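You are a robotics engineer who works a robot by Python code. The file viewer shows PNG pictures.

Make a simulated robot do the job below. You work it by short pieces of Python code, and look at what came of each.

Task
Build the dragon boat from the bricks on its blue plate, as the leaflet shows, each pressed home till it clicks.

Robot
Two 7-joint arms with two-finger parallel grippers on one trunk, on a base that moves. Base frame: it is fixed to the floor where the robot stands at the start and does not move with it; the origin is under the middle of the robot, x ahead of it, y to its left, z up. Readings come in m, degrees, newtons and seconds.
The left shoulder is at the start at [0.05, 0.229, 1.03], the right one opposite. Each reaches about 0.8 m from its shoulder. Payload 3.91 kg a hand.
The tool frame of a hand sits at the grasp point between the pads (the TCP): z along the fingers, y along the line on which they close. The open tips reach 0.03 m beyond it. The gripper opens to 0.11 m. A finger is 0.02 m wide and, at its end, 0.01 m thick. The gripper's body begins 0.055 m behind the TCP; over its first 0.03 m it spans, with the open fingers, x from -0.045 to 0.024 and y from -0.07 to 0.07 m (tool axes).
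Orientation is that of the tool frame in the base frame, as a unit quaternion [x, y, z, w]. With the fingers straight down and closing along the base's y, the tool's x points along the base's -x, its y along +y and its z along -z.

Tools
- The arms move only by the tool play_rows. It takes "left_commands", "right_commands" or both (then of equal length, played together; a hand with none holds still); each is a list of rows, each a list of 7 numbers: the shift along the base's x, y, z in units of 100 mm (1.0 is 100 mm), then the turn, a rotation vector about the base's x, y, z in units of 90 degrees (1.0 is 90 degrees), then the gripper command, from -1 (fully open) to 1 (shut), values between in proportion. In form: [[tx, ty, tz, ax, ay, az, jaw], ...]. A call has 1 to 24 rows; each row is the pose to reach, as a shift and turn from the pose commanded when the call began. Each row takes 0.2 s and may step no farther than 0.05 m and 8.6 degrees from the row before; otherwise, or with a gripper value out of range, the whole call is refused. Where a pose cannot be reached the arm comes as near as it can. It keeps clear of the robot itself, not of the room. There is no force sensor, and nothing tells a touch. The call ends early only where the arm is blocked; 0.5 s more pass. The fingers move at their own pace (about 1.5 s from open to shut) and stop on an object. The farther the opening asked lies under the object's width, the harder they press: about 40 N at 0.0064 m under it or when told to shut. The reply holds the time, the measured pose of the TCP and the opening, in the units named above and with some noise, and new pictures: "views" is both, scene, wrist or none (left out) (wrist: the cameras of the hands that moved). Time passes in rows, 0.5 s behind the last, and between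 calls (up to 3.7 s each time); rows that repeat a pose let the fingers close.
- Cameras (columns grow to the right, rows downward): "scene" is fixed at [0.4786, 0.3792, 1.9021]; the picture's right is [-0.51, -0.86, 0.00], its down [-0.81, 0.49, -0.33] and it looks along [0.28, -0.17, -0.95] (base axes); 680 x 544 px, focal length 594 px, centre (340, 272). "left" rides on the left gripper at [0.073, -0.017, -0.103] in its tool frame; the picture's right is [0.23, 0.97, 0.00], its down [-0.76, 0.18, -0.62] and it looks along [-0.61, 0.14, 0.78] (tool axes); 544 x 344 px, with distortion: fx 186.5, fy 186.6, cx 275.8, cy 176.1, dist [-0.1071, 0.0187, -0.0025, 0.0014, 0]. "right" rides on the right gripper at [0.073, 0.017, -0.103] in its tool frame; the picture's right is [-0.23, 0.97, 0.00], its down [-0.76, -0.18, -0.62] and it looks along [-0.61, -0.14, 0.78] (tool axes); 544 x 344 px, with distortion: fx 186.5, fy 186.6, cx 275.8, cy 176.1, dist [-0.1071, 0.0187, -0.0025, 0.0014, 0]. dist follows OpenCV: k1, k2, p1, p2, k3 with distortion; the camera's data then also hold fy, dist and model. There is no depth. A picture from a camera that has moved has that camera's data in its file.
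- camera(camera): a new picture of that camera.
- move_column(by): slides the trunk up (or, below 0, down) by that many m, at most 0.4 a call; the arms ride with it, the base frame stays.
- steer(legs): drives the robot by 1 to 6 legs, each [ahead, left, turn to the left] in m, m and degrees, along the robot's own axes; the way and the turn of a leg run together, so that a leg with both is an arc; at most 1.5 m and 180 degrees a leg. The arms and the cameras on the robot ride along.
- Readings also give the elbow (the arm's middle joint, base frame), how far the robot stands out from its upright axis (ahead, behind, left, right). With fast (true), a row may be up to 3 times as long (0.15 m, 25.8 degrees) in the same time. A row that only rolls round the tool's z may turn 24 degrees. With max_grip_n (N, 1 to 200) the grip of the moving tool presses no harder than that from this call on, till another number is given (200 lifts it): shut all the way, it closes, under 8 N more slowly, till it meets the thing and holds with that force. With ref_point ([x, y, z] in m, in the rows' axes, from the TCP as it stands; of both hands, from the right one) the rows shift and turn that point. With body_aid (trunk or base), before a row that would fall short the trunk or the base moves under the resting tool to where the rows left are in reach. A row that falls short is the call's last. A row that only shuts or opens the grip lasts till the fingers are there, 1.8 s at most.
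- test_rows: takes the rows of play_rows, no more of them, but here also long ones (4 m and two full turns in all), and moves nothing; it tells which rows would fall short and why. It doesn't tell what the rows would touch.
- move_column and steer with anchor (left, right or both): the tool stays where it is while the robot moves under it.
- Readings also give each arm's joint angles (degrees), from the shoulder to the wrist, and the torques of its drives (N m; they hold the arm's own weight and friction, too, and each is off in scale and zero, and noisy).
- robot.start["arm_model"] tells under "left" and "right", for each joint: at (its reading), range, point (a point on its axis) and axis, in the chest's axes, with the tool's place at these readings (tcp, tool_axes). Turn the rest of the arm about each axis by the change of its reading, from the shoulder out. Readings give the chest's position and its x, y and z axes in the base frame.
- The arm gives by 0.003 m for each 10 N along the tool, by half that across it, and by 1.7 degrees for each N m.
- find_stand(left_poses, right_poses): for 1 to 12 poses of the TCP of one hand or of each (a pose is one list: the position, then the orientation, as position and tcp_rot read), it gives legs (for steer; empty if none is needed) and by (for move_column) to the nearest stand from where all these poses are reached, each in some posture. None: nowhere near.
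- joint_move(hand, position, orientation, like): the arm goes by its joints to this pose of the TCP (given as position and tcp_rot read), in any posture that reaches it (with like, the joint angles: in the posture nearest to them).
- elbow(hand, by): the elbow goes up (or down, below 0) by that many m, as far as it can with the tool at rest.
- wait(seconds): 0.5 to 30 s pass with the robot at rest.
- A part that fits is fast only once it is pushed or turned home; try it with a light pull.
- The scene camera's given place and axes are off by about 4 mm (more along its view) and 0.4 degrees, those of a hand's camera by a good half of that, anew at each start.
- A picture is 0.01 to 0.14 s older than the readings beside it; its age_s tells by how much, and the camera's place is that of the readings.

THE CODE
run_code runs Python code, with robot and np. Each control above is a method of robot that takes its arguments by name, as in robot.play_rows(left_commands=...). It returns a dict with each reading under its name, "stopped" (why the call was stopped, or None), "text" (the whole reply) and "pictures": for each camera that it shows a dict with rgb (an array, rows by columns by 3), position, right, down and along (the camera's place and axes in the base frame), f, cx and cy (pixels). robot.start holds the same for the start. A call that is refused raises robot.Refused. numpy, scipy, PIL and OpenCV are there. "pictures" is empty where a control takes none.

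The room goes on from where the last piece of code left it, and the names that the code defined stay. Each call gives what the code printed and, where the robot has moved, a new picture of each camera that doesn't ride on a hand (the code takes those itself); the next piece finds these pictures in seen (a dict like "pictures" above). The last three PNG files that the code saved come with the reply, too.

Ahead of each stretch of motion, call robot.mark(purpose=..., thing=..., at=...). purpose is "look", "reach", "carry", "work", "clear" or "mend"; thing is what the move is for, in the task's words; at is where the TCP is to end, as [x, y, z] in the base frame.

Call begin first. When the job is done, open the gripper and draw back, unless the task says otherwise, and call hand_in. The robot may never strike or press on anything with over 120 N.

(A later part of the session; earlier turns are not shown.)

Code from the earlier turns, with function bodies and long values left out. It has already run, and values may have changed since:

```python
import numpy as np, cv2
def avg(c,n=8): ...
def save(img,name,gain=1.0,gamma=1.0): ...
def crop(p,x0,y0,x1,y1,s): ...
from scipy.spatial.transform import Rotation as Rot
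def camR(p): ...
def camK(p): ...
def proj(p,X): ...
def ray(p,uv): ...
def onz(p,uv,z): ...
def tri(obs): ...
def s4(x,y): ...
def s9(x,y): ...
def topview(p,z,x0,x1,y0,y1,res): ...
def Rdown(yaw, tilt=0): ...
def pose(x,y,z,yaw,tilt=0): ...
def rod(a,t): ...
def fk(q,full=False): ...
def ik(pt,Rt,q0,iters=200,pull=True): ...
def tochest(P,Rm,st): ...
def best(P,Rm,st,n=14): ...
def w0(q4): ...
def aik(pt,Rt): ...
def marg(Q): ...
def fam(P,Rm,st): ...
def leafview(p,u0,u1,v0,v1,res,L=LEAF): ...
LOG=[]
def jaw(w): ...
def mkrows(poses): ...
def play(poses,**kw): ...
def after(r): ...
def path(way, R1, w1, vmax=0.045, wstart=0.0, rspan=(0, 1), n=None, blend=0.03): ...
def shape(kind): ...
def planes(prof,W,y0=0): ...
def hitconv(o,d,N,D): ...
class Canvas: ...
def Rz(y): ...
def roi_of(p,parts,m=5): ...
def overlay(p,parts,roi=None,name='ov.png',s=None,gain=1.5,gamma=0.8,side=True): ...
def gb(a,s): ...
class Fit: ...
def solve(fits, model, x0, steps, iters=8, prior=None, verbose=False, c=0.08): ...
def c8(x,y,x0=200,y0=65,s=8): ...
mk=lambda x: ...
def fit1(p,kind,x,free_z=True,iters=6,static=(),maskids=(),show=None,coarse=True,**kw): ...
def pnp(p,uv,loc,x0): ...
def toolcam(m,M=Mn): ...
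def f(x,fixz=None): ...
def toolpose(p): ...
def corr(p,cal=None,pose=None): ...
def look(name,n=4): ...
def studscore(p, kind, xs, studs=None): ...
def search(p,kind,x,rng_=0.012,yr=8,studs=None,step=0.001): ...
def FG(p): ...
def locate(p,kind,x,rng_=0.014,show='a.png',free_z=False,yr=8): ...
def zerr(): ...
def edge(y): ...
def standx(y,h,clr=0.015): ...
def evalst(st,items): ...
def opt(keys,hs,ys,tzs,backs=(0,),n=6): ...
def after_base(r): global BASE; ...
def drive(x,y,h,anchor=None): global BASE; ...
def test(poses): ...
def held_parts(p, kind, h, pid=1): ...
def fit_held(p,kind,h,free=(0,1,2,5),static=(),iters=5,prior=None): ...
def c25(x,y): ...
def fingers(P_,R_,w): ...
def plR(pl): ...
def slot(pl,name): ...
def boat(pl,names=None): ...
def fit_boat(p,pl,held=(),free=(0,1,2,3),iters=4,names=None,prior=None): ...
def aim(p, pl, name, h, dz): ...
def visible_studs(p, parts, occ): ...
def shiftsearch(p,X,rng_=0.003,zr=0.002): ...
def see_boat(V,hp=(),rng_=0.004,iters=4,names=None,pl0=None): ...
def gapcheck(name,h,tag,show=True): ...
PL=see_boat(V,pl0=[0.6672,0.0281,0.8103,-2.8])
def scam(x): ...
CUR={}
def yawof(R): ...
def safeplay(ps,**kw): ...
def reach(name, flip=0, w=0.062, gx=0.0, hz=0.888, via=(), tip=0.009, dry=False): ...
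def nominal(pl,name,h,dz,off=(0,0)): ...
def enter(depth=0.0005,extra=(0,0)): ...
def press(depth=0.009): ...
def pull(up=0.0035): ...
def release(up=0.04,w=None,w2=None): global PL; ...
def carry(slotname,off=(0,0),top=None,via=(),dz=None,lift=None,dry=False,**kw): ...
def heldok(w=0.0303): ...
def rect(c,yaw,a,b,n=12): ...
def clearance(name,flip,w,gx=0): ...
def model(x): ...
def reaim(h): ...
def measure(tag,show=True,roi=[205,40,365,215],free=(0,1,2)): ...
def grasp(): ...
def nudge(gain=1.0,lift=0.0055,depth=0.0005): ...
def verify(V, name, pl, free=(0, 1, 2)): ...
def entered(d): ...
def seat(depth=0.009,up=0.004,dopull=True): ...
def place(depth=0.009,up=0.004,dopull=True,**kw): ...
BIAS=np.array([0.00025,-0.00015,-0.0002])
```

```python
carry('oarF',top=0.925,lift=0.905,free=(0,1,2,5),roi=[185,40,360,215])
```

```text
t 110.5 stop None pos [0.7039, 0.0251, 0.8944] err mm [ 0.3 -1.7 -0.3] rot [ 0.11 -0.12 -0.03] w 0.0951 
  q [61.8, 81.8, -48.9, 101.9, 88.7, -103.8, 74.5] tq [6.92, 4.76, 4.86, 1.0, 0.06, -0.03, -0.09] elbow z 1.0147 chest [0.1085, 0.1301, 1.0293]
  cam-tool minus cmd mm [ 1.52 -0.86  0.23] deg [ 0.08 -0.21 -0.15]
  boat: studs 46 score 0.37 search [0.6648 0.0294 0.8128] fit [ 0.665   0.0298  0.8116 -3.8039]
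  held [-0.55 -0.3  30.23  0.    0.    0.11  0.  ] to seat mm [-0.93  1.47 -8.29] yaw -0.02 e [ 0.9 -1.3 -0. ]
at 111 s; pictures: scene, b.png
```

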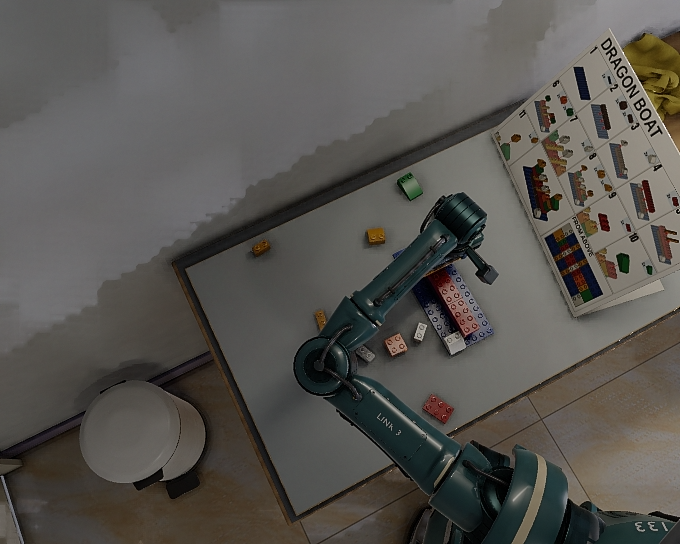

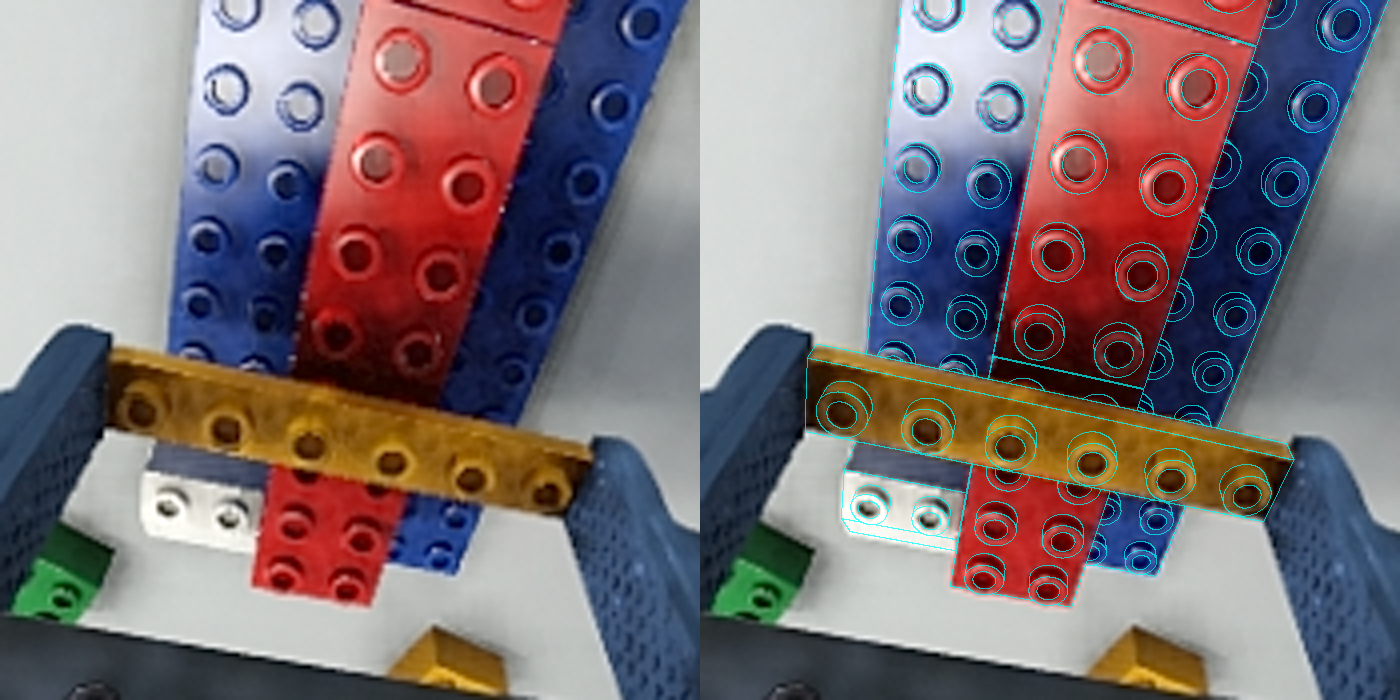

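```python
ok=place(depth=0.007,free=(0,1,2,5),roi=[185,40,360,215])
```

```text
t 111.5 stop None pos [0.7032, 0.0271, 0.8882] err mm [-0.1 -0.7  2.5] rot [ 0.22 -0.24  0.1 ] w 0.0951 
  q [60.8, 82.5, -49.3, 102.5, 88.6, -102.3, 74.6] tq [5.34, 2.8, 3.85, 0.9, 0.25, 0.08, -0.04] elbow z 1.0164 chest [0.1082, 0.1303, 1.0294]
  cam-tool minus cmd mm [0.32 0.46 0.55] deg [ 0.18 -0.23  0.04]
  boat: studs 47 score 0.35 search [0.6638 0.0304 0.8106] fit [ 0.664   0.0306  0.8094 -3.5706]
  held [-0.56 -0.29 30.26  0.    0.    0.11  0.  ] to seat mm [-0.33  0.12 -1.78] yaw 0.04 e [ 0.1 -0.1  1.5]
t 112.1 stop None pos [0.7041, 0.0285, 0.8869] err mm [0.8 0.7 7.7] rot [-0.01 -0.46 -0.01] w 0.0951 
  q [60.4, 82.8, -49.4, 102.6, 88.5, -101.5, 74.5] tq [2.54, 2.71, 0.93, 0.74, 0.16, 0.14, -0.08] elbow z 1.0146 chest [0.1075, 0.1318, 1.0293]
  cam-tool minus cmd mm [ 1.23 -1.24  5.27] deg [-0.12 -0.45 -0.  ]
  boat: studs 42 score 0.4 search [0.6648 0.0284 0.8106] fit [ 0.6651  0.0289  0.8093 -3.6503]
  held [-0.51 -0.31 30.21  0.    0.    0.    0.  ] to seat mm [-0.23  0.19 -0.17] yaw -0.11 e [ 1.  -0.3  6.5]
  drop mm 1.61
NOT FLUSH
CHECK
at 112 s; pictures: scene, b.png
```

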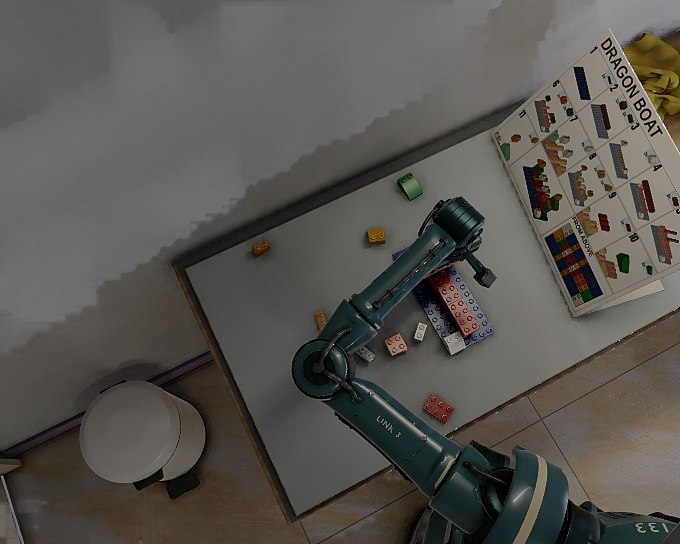

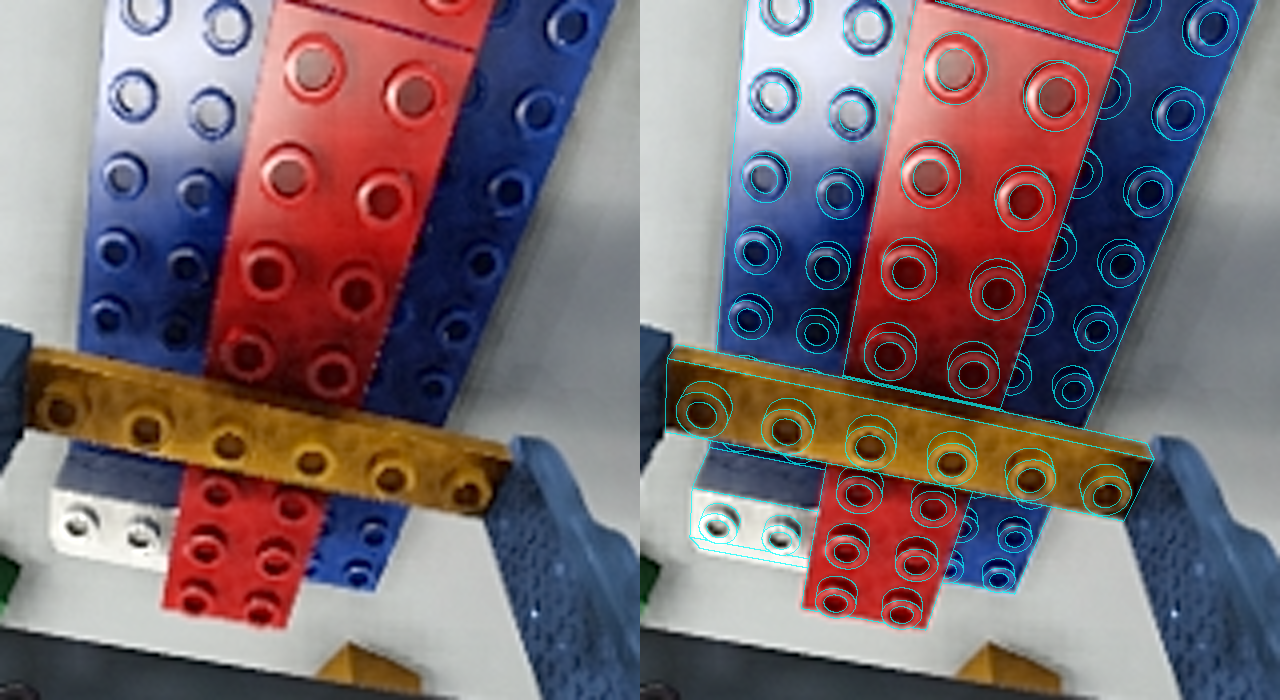

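```python
d=pull(0.004)
```

```text
t 113.0 stop None pos [0.7017, 0.0269, 0.8878] err mm [-1.6 -0.9 -2.4] rot [ 0.11 -0.12 -0.13] w 0.0951 
  q [60.9, 82.3, -49.0, 102.4, 88.7, -102.7, 74.6] tq [7.8, 4.1, 5.56, 0.77, 0.07, -0.03, -0.02] elbow z 1.0112 chest [0.1087, 0.1305, 1.0298]
  cam-tool minus cmd mm [-0.27 -0.93 -2.79] deg [ 0.25 -0.11 -0.05]
  boat: studs 47 score 0.37 search [0.6636 0.0292 0.8131] fit [ 0.6637  0.0294  0.8121 -3.5632]
  held [-0.51 -0.31 30.2   0.    0.    0.    0.  ] to seat mm [ 0.08  0.27 -0.28] yaw 0.03 e [-0.9 -0.9 -2.6]
  plate z rise mm 1.8
at 113 s; pictures: scene, b.png
```

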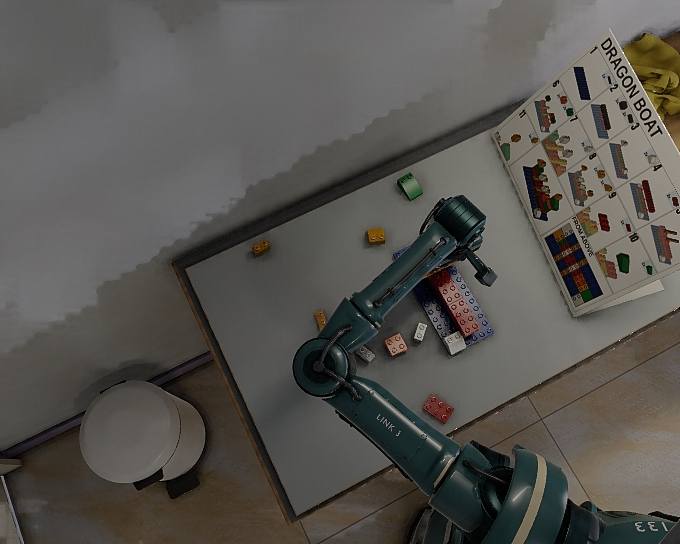

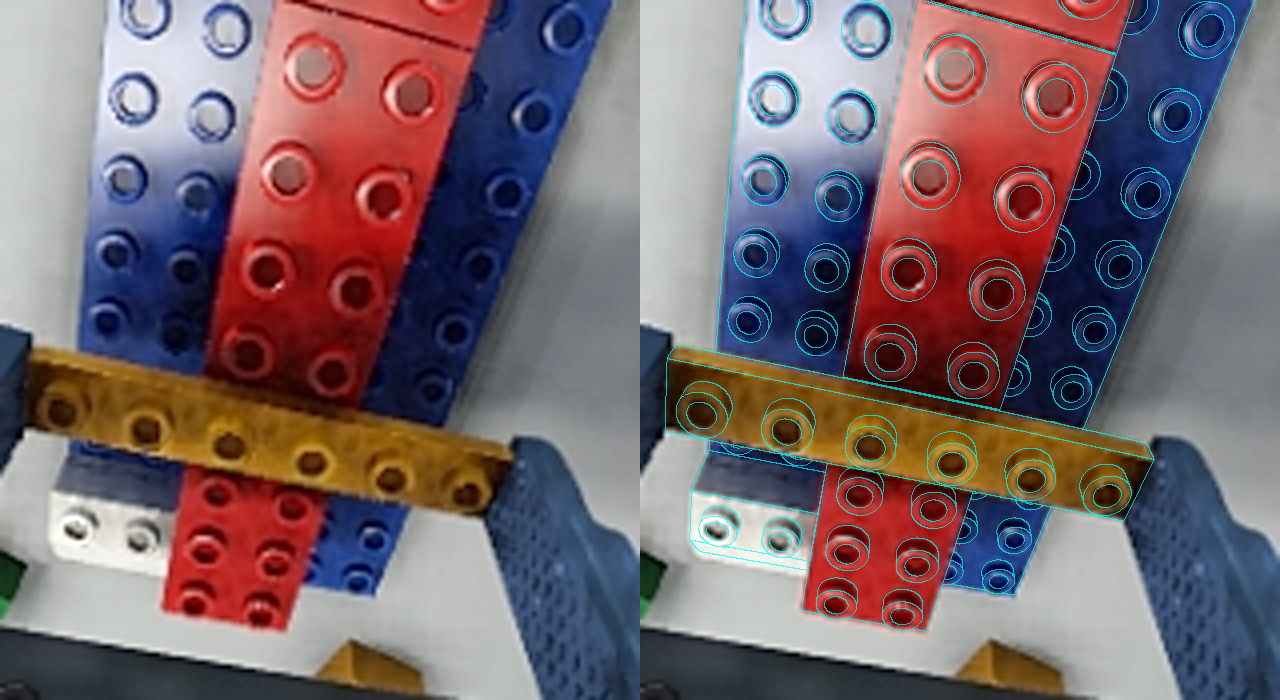

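```python
def seat(depth=0.009,up=0.004,dopull=True,**kw):
    d0=CUR['d']
    if not entered(d0): print('NOT ENTERED');return False
    d=press(depth);print('  drop mm',round((d[2]-d0[2])*1000,2))
    if d[2]<-0.0013 or (d[2]-d0[2]<0.0019 and d[2]<-0.0005): print('NOT FLUSH');return False
    if dopull:
        d2=pull(up)
        if d2[2]<d[2]-0.001: print('CAME FREE');return False
    return True
release(up=0.035,w=0.11)
reach('oarB',w=0.11,hz=0.878,tip=0.0020,via=[[0.706,0.22,0.915]])
```

```text
t 114.4 stop None pos [0.703, 0.0281, 0.92] err mm [-0.3  0.3 -1.2] rot [-0.   -0.11 -0.13] w 0.1098 
  q [64.3, 81.0, -46.4, 101.2, 89.5, -108.7, 74.6] tq [7.53, 3.57, 4.97, 0.54, -0.05, -0.15, -0.02] elbow z 1.0157 chest [0.1087, 0.1305, 1.0299]
  cam-tool minus cmd mm [-0.54  0.78 -1.  ] deg [ 0.1  -0.12 -0.07]
  boat: studs 59 score 0.37 search [0.6632 0.0294 0.8116] fit [ 0.6633  0.0298  0.8106 -3.6227]
  PL [ 0.6635  0.0293  0.8103 -3.6227]
t 117.3 stop None pos [0.7048, 0.2641, 0.8766] err mm [-1.5  0.8 -1.4] rot [ 0.02  0.16 -0.25] w 0.1098 
  q [65.0, 125.6, -73.0, 110.3, 102.3, -81.8, 122.9] tq [-0.74, 4.87, 5.17, -0.29, 0.0, -0.14, -0.02] elbow z 1.107 chest [0.1083, 0.1291, 1.0315]
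  cam-tool minus cmd mm [ 1.09  0.05 -2.04] deg [-0.03  0.06 -0.22]
  search [ 0.7073  0.2613  0.8103 77.4248] score 0.45 fit [ 0.7074  0.2611  0.8103 77.1389]
  moved from map mm [ 1.2 -2.3]
at 117 s; pictures: scene, c.png, a.png
```

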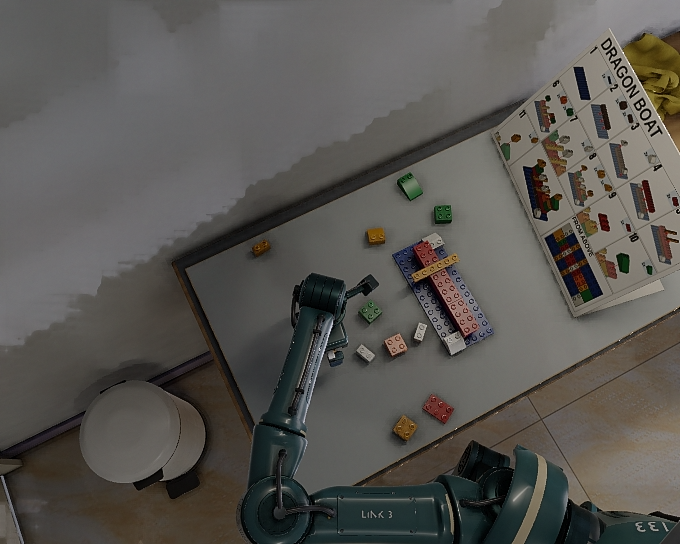

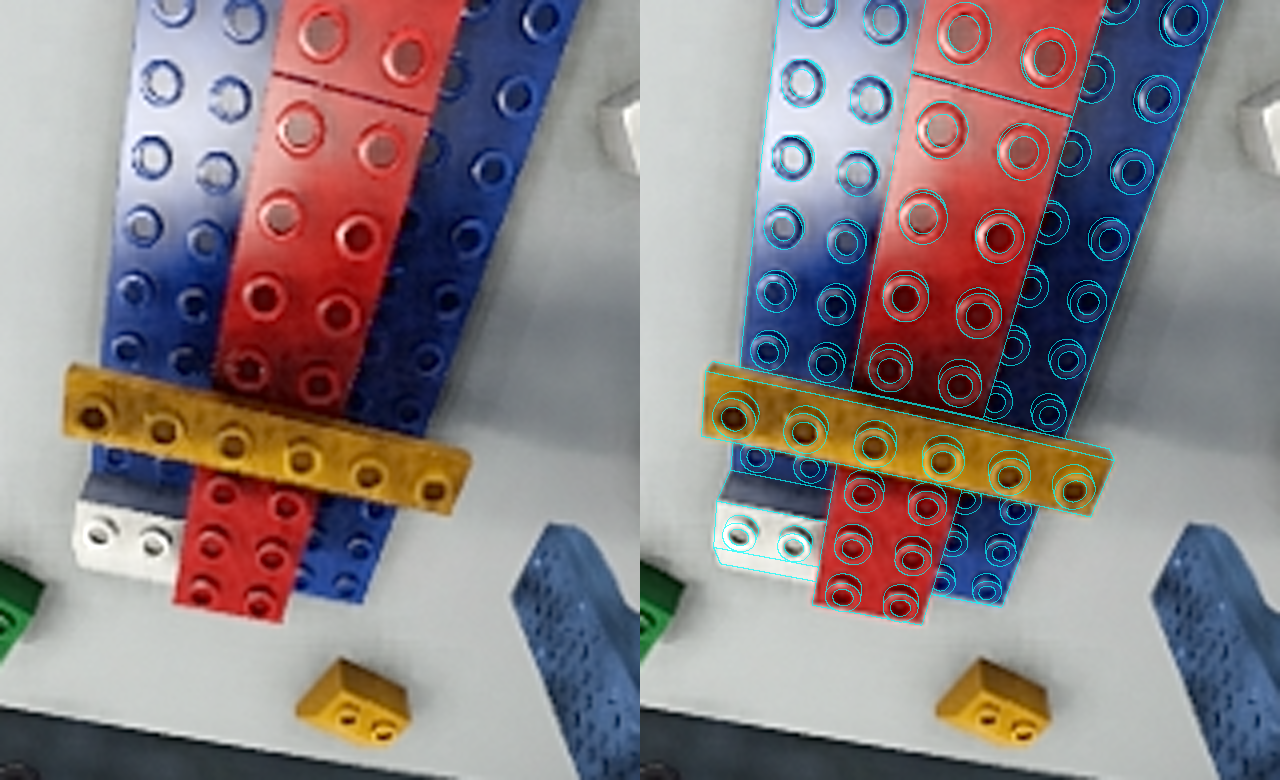

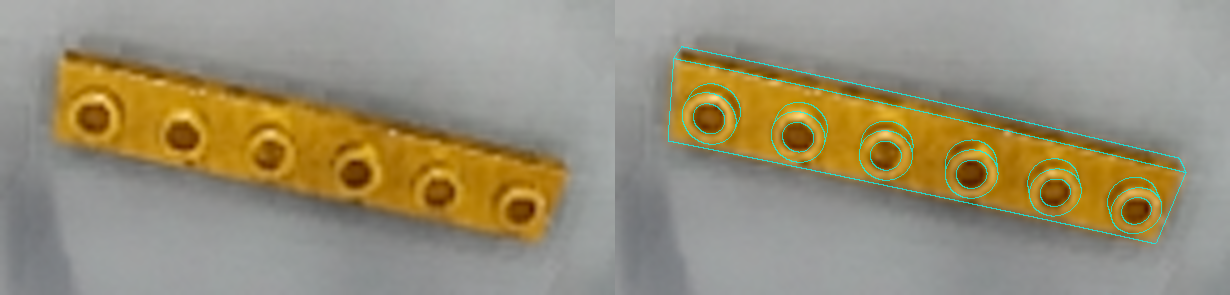

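```python
grasp()
if abs(LOG[-1]['w']-0.0951)<0.001:
    carry('oarN',top=0.925,lift=0.91,free=(0,1,2,5),roi=[185,40,360,215])
```

```text
t 119.0 stop None pos [0.7063, 0.2603, 0.8431] err mm [-0.9 -0.8  0.4] rot [ 0.02  0.16 -0.05] w 0.095 
  q [65.4, 124.1, -78.8, 110.9, 99.6, -76.6, 123.9] tq [-0.73, 3.98, 5.04, -0.42, 0.05, -0.06, -0.07] elbow z 1.0978 chest [0.1087, 0.1303, 1.0292]
  cam-tool minus cmd mm [ 0.35 -0.01 -0.79] deg [0.01 0.18 0.03]
  search [ 0.7079  0.2623  0.8103 77.1389] score 0.52 fit [ 0.7079  0.2622  0.8103 77.1038]
  held [-1.14 -0.18 31.44  0.    0.   -0.02  0.  ]
  z in hand by readings 31.91
t 122.9 stop None pos [0.6552, 0.0293, 0.895] err mm [ 0.8 -0.8 -1.4] rot [ 0.11 -0.    0.32] w 0.095 
  q [62.1, 85.0, -50.1, 112.9, 92.6, -102.2, 83.6] tq [5.99, 4.42, 4.9, 0.58, 0.04, 0.0, -0.05] elbow z 1.0215 chest [0.1094, 0.1303, 1.0313]
  cam-tool minus cmd mm [ 1.68 -0.04 -0.99] deg [ 0.08 -0.03  0.3 ]
  boat: studs 55 score 0.4 search [0.6653 0.0301 0.8113] fit [ 0.6654  0.0304  0.8107 -3.5111]
  held [-1.44 -0.22 31.65  0.    0.   -0.02  0.  ] to seat mm [-0.19  1.09 -8.3 ] yaw -0.18 e [ 1.2 -0.4 -1.2]
at 123 s; pictures: scene, a.png, b.png
```

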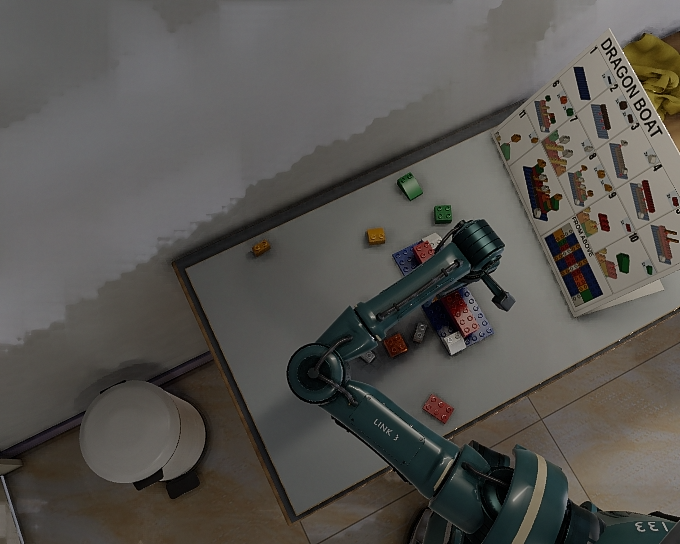

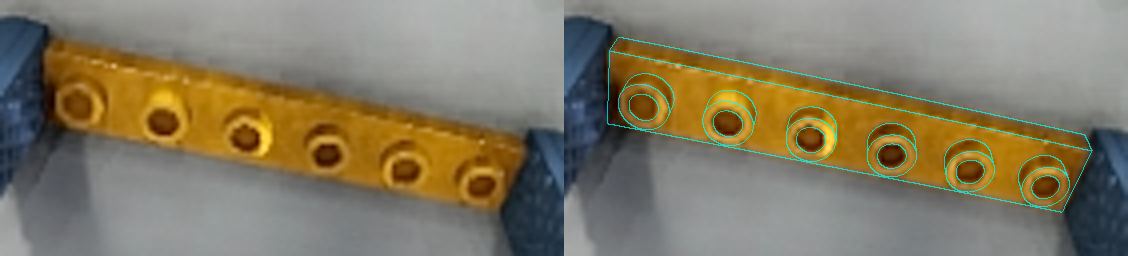

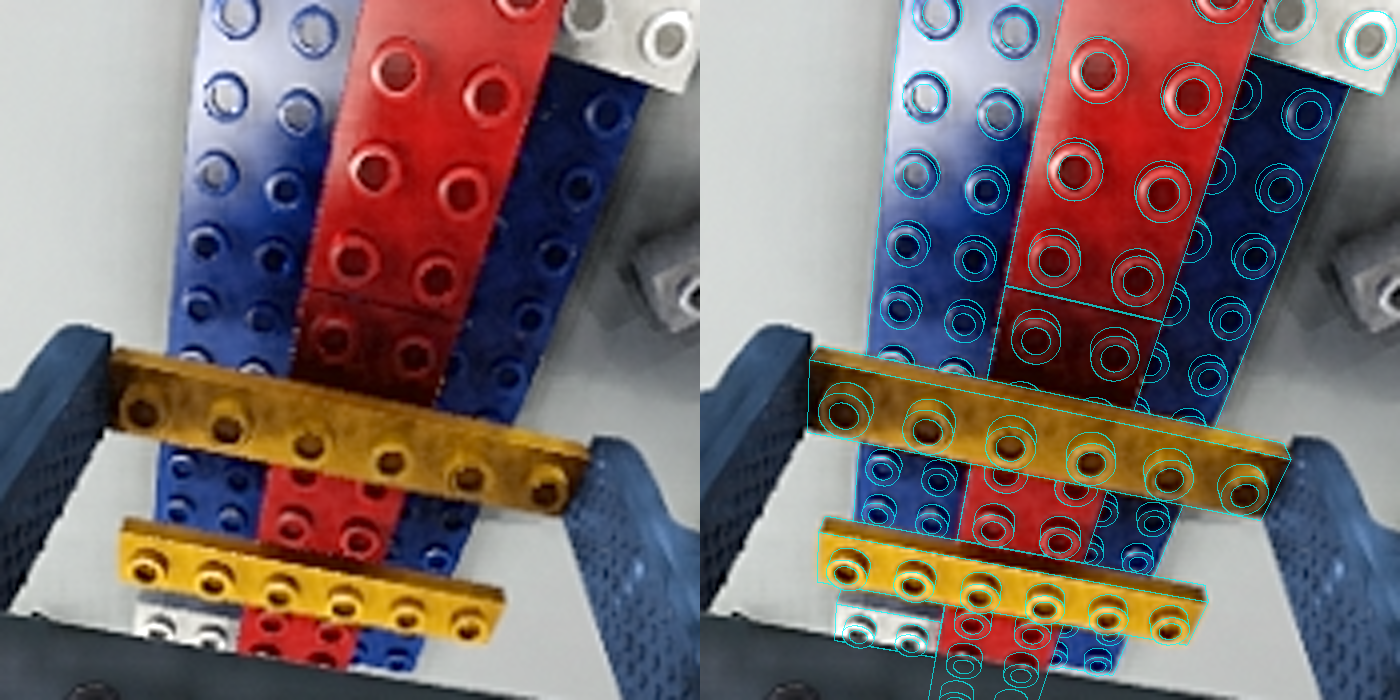

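```python
ok=place(depth=0.007,free=(0,1,2,5),roi=[185,40,360,215])
```

```text
t 123.8 stop None pos [0.6548, 0.0308, 0.8914] err mm [-0.1 -0.1  4. ] rot [-0.01 -0.23  0.04] w 0.095 
  q [61.3, 85.5, -50.4, 113.2, 92.2, -100.9, 82.8] tq [3.0, 3.33, 2.09, -0.13, -0.42, 0.51, -0.1] elbow z 1.0236 chest [0.1076, 0.1303, 1.0305]
  cam-tool minus cmd mm [2.01 0.3  3.47] deg [-0.12 -0.19 -0.04]
  boat: studs 55 score 0.39 search [0.6665 0.0301 0.8113] fit [ 0.6667  0.0303  0.8107 -3.4875]
  held [-1.46 -0.22 31.67  0.    0.   -0.02  0.  ] to seat mm [ 0.22 -0.06 -3.76] yaw 0.36 e [0.9 0.1 3.7]
t 124.4 stop None pos [0.6545, 0.0309, 0.8913] err mm [-0.4 -0.  10.4] rot [-0.14 -0.68  0.04] w 0.095 
  q [61.1, 85.7, -50.4, 113.5, 91.8, -100.6, 83.0] tq [-0.81, 2.01, -1.74, 0.65, -0.04, 0.42, 0.02] elbow z 1.0249 chest [0.1076, 0.13, 1.0308]
  cam-tool minus cmd mm [ 0.27 -0.89 10.12] deg [-0.18 -0.62 -0.04]
  boat: studs 52 score 0.43 search [0.665  0.0288 0.8111] fit [ 0.6651  0.0291  0.8109 -3.5911]
  held [-1.46 -0.21 31.66  0.    0.    0.    0.  ] to seat mm [ 0.17 -0.04 -3.73] yaw 0.27 e [-0.1 -0.4 10.2]
  drop mm 0.02
NOT FLUSH
CHECK
at 124 s; pictures: scene, b.png
```

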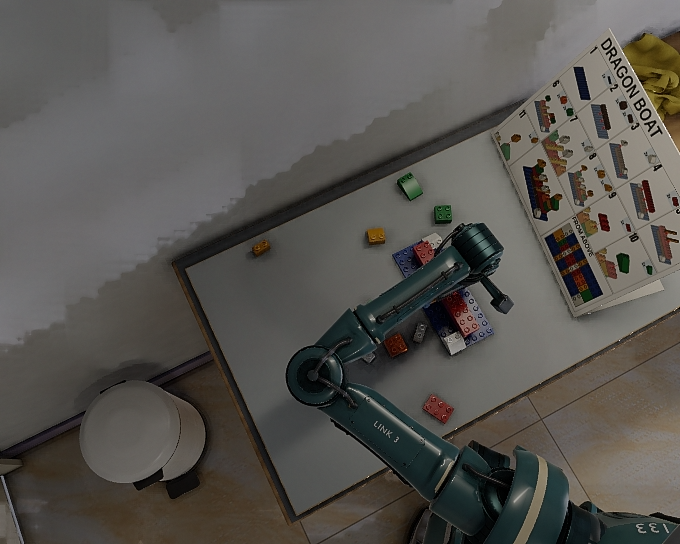

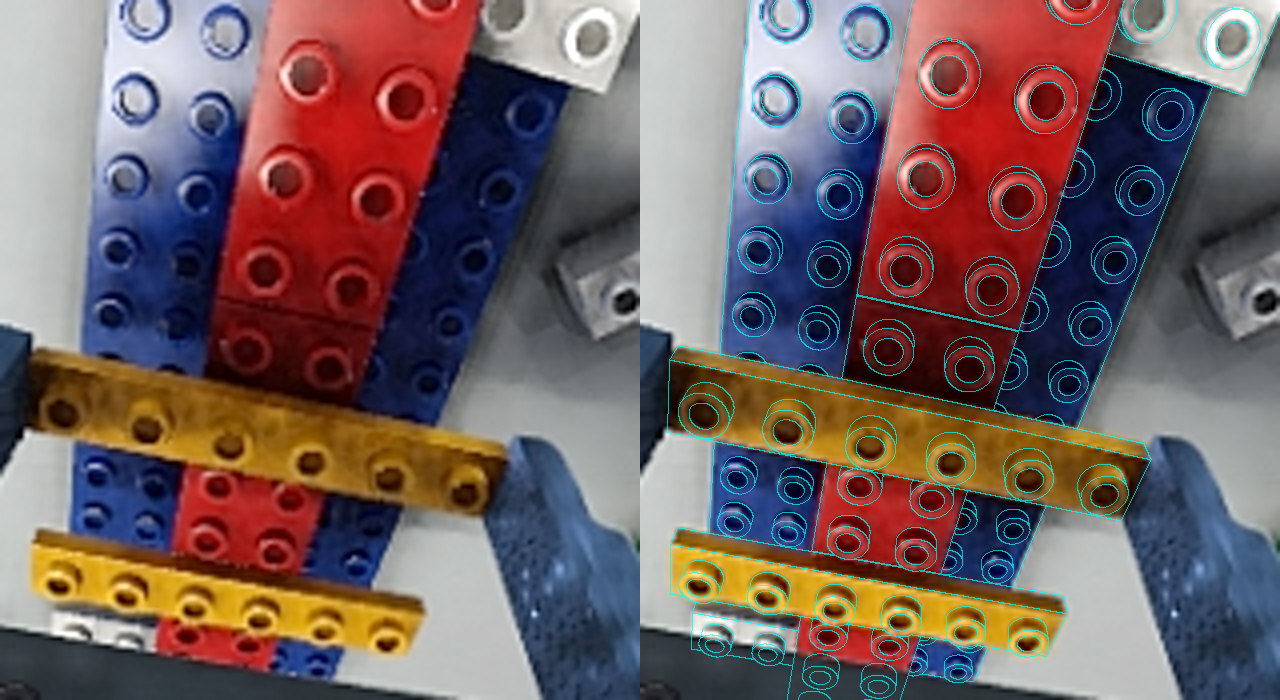

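```python
g,R=CUR['seat'];w=CUR['ww']
robot.mark(purpose='work',thing='yellow 1x6 plate',at=g.tolist())
g2=g+Rz(PL[3])@[0.0007,-0.0002,0];R=Rot.from_euler('z',0.2,degrees=True)*R;CUR['seat']=(g2,R)
play([(g,R,w),(g2+[0,0,0.0058],R,w),(g2+[0,0,0.0035],R,w),(g2-[0,0,0.0005],R,w)])
d=measure('in2',free=(0,1,2,5),roi=[185,40,360,215])
```

```text
t 125.5 stop None pos [0.6561, 0.0303, 0.8914] err mm [ 0.5 -0.4  4. ] rot [-0.12 -0.23  0.19] w 0.095 
  q [61.1, 85.4, -50.1, 112.9, 92.1, -101.0, 83.0] tq [3.62, 2.94, 2.66, 0.32, 0.06, 0.07, -0.17] elbow z 1.0235 chest [0.1081, 0.1303, 1.0305]
  cam-tool minus cmd mm [ 0.81 -1.56  2.72] deg [-0.03 -0.21  0.01]
  boat: studs 52 score 0.42 search [0.6643 0.0286 0.8108] fit [ 0.6645  0.0288  0.81   -3.66  ]
  held [-1.48 -0.24 31.67  0.    0.    0.02  0.  ] to seat mm [-1.47  0.43 -3.72] yaw -0.02 e [ 0.7 -1.   3.3]
at 126 s; pictures: scene, b.png
```

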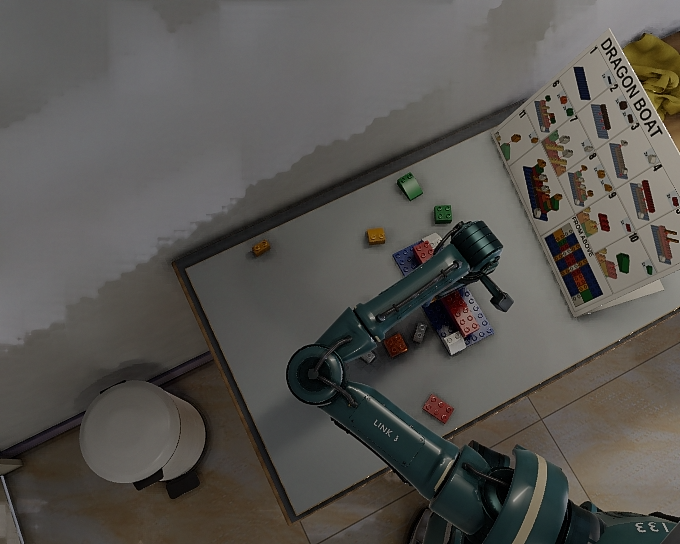

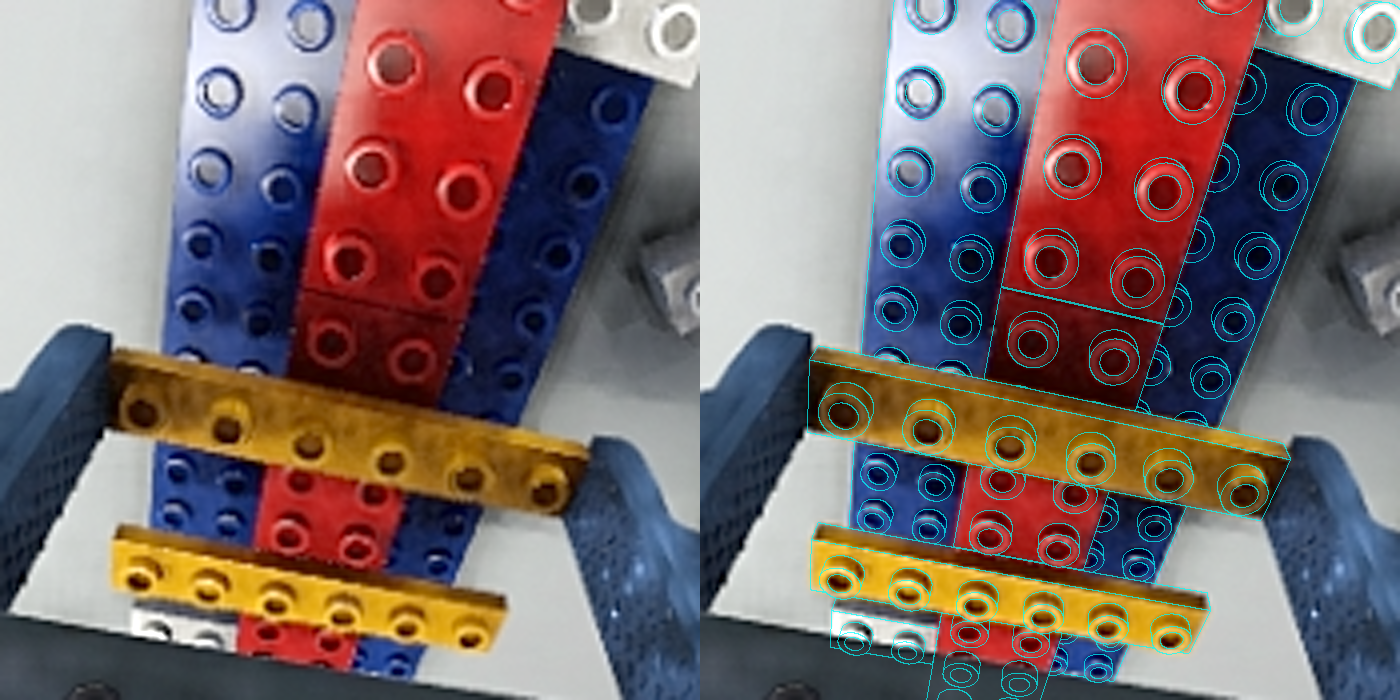

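```python
def slide(over=0.0004,z=0.0017):
    g,R=CUR['seat'];d=(CUR['d']+BIAS)[:2];w=CUR['ww']
    n=np.linalg.norm(d);v=Rz(CUR['pl'][3])@np.r_[d*(1+over/n),0]
    R=Rot.from_euler('z',0.5*CUR['dy'],degrees=True)*R
    play([(g+v*0.3+[0,0,z],R,w),(g+v*0.7+[0,0,z],R,w),(g+v+[0,0,z-0.0003],R,w),(g+v-[0,0,0.0005],R,w)]);CUR['seat']=(g+v,R)
slide();d=measure('in3',free=(0,1,2,5),roi=[185,40,360,215])
```

```text
t 126.7 stop None pos [0.6545, 0.0311, 0.889] err mm [ 0.5 -0.   1.6] rot [-0.12 -0.23  0.2 ] w 0.095 
  q [60.8, 85.7, -50.3, 113.4, 92.0, -100.5, 83.2] tq [4.52, 3.77, 3.33, 1.2, 0.48, -0.29, -0.05] elbow z 1.0239 chest [0.1086, 0.1302, 1.0304]
  cam-tool minus cmd mm [ 0.42 -0.93  0.6 ] deg [-0.13 -0.29  0.08]
  boat: studs 53 score 0.42 search [0.6635 0.0291 0.8103] fit [ 0.6634  0.0294  0.8102 -3.5716]
  held [-1.49 -0.24 31.71  0.    0.   -0.02  0.  ] to seat mm [-0.62  0.05 -1.32] yaw -0.04 e [ 0.5 -0.5  1.1]
at 127 s; pictures: scene, b.png
```

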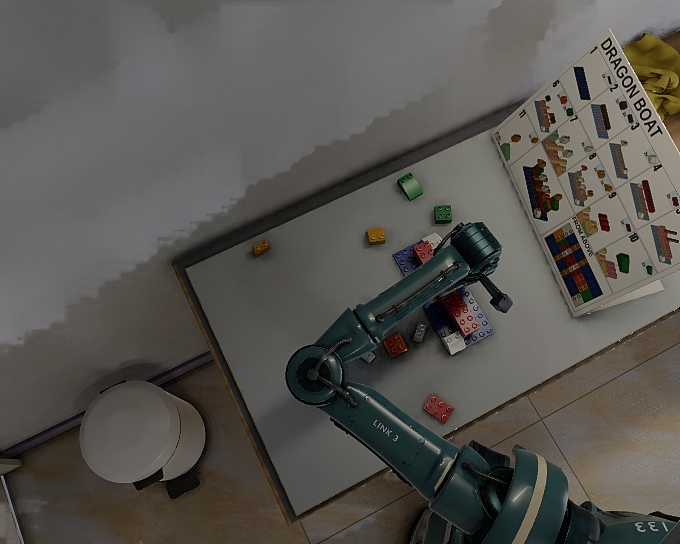

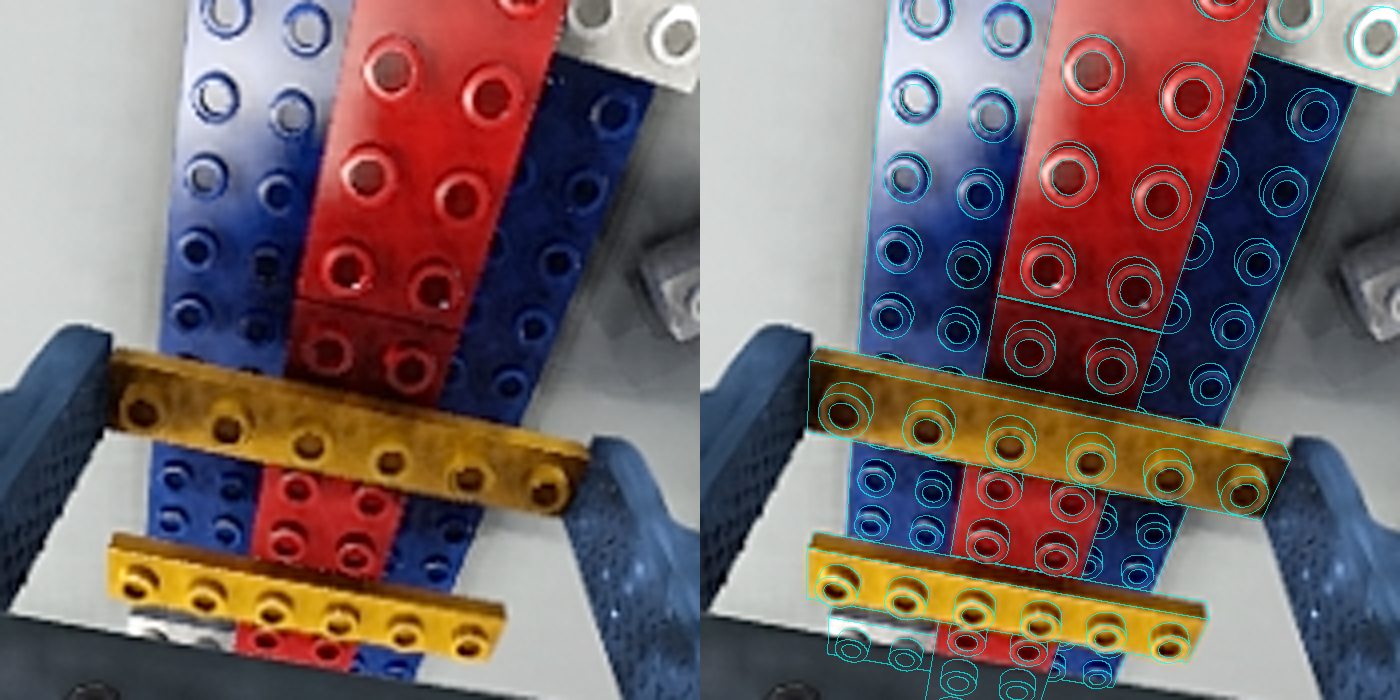

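```python
BIAS=np.array([0.0005,-0.0001,-0.0002])
def place(depth=0.009,up=0.004,dopull=True,**kw):
    enter();d=measure('in',**kw)
    if not entered(d) and d[2]>-0.0055 and np.abs(d[:2]).max()<0.0028:
        slide();d=measure('in2',**kw)
    ok=seat(depth,up,dopull);print('OK' if ok else 'CHECK');return ok
def entered(d):
    lat=np.hypot(d[0]+BIAS[0],d[1]+BIAS[1])
    return (d[2]>-0.0030 and lat<0.001) or (d[2]>-0.0042 and lat<0.0004)
print(seat(depth=0.007))
```

```text
t 127.3 stop None pos [0.6542, 0.0309, 0.8863] err mm [ 0.2 -0.2  5.4] rot [-0.13 -0.34  0.09] w 0.095 
  q [60.4, 85.8, -50.4, 113.4, 91.8, -99.9, 83.1] tq [1.16, 2.09, 0.39, 0.92, 0.53, -0.19, -0.08] elbow z 1.0239 chest [0.1078, 0.1304, 1.0307]
  cam-tool minus cmd mm [ 1.31 -0.19  5.1 ] deg [-0.11 -0.44  0.01]
  boat: studs 53 score 0.44 search [0.6643 0.0298 0.8106] fit [ 0.6644  0.0301  0.8101 -3.6839]
  held [-1.46 -0.24 31.7   0.    0.    0.    0.  ] to seat mm [-0.59  0.06  0.58] yaw -0.05 e [ 0.7 -0.2  5.2]
  drop mm 1.89
t 128.0 stop None pos [0.6533, 0.0315, 0.8901] err mm [-0.7  0.4 -1.8] rot [ 0.11 -0.12  0.09] w 0.095 
  q [60.9, 85.6, -50.0, 113.3, 92.4, -101.1, 83.3] tq [7.01, 3.66, 5.49, 0.14, 0.03, -0.11, -0.07] elbow z 1.0239 chest [0.1086, 0.1312, 1.0309]
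  cam-tool minus cmd mm [ 0.87 -0.26 -1.38] deg [ 0.14 -0.03 -0.  ]
  boat: studs 52 score 0.31 search [0.6648 0.0303 0.8131] fit [ 0.6637  0.0302  0.8146 -3.6771]
  held [-1.43 -0.23 31.68  0.    0.    0.    0.  ] to seat mm [-0.6   0.07  0.53] yaw -0.04 e [ 0.1  0.1 -1.6]
  plate z rise mm 4.3
True
at 128 s; pictures: scene, b.png
```

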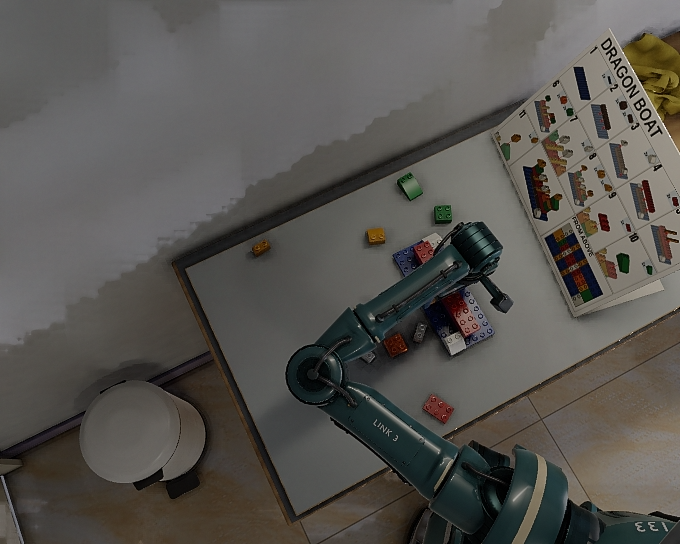

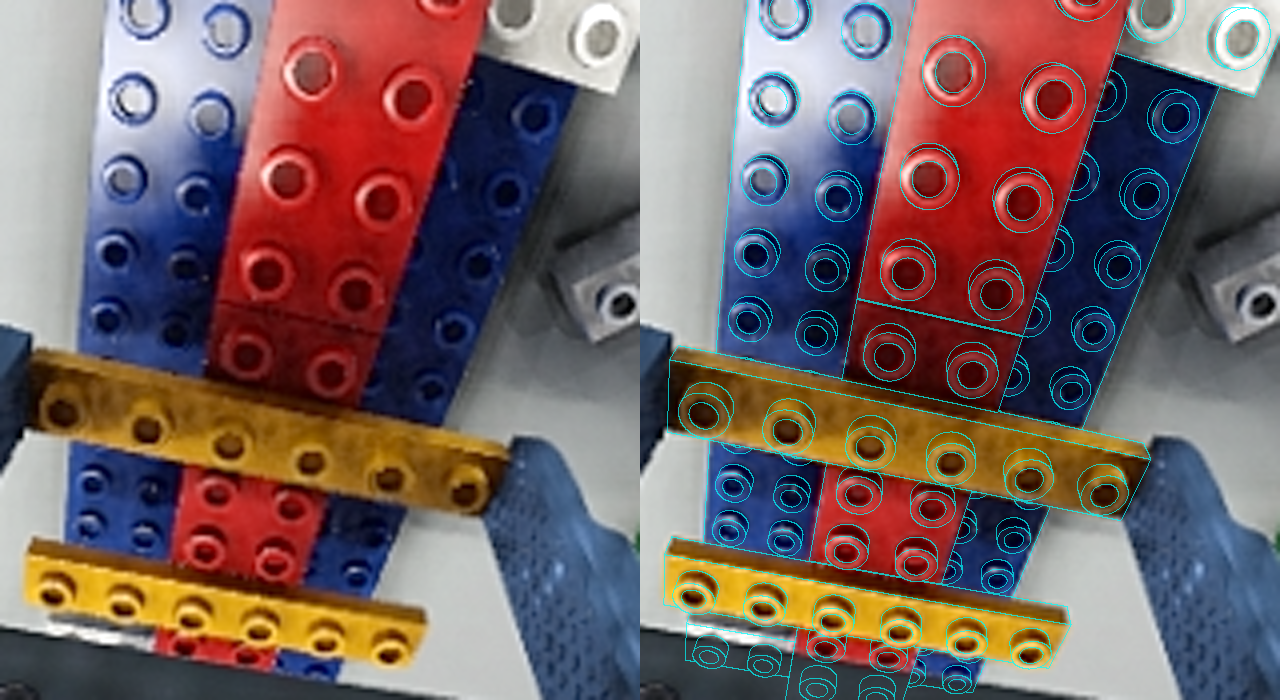

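```python
release(up=0.035,w=0.11)
print(clearance('greenB',0,0.056),clearance('greenA',0,0.056),clearance('orange',0,0.05),clearance('orange',90,0.05))
reach('greenB',w=0.056,via=[[0.785,-0.05,0.918]])
```

```text
t 129.3 stop None pos [0.6531, 0.031, 0.923] err mm [-0.9 -0.1  0.1] rot [-0.   -0.11  0.09] w 0.1099 
  q [64.3, 83.9, -46.7, 112.1, 94.3, -107.4, 83.8] tq [5.78, 4.15, 4.66, 0.67, 0.13, -0.02, -0.02] elbow z 1.0224 chest [0.1086, 0.1312, 1.0311]
  cam-tool minus cmd mm [ 0.44 -0.23 -0.97] deg [-0.06 -0.07 -0.01]
  boat: studs 70 score 0.42 search [0.6637 0.0295 0.8101] fit [ 0.6636  0.0297  0.8099 -3.6293]
  PL [ 0.663   0.0298  0.8103 -3.6293]
[(32.5, 'plate'), (33.0, 'gcurve'), (83.6, 'yslope')] [(28.9, 'w12B'), (48.3, 'orange'), (53.3, 'plate')] [(-0.4, 'w12A'), (6.5, 'w12B'), (45.4, 'plate')] [(23.7, 'greenA'), (33.0, 'w12A'), (40.3, 'w12B')]
t 131.0 stop None pos [0.7984, -0.0612, 0.8882] err mm [-1.6 -0.5  0.2] rot [-0.08  0.14  0.13] w 0.0555 
  q [75.0, 58.0, -53.7, 63.9, 72.1, -107.2, 32.9] tq [11.53, 2.22, 4.23, 2.8, 0.03, -0.01, -0.05] elbow z 0.997 chest [0.1086, 0.1313, 1.0307]
  cam-tool minus cmd mm [-0.7  -0.44 -0.88] deg [-0.03  0.15  0.09]
  search [  0.7988  -0.0607   0.8103 -29.6708] score 0.77 fit [  0.7985  -0.0604   0.8103 -28.2603]
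  moved from map mm [-1.5  0.3]
at 131 s; pictures: scene, c.png, a.png
```

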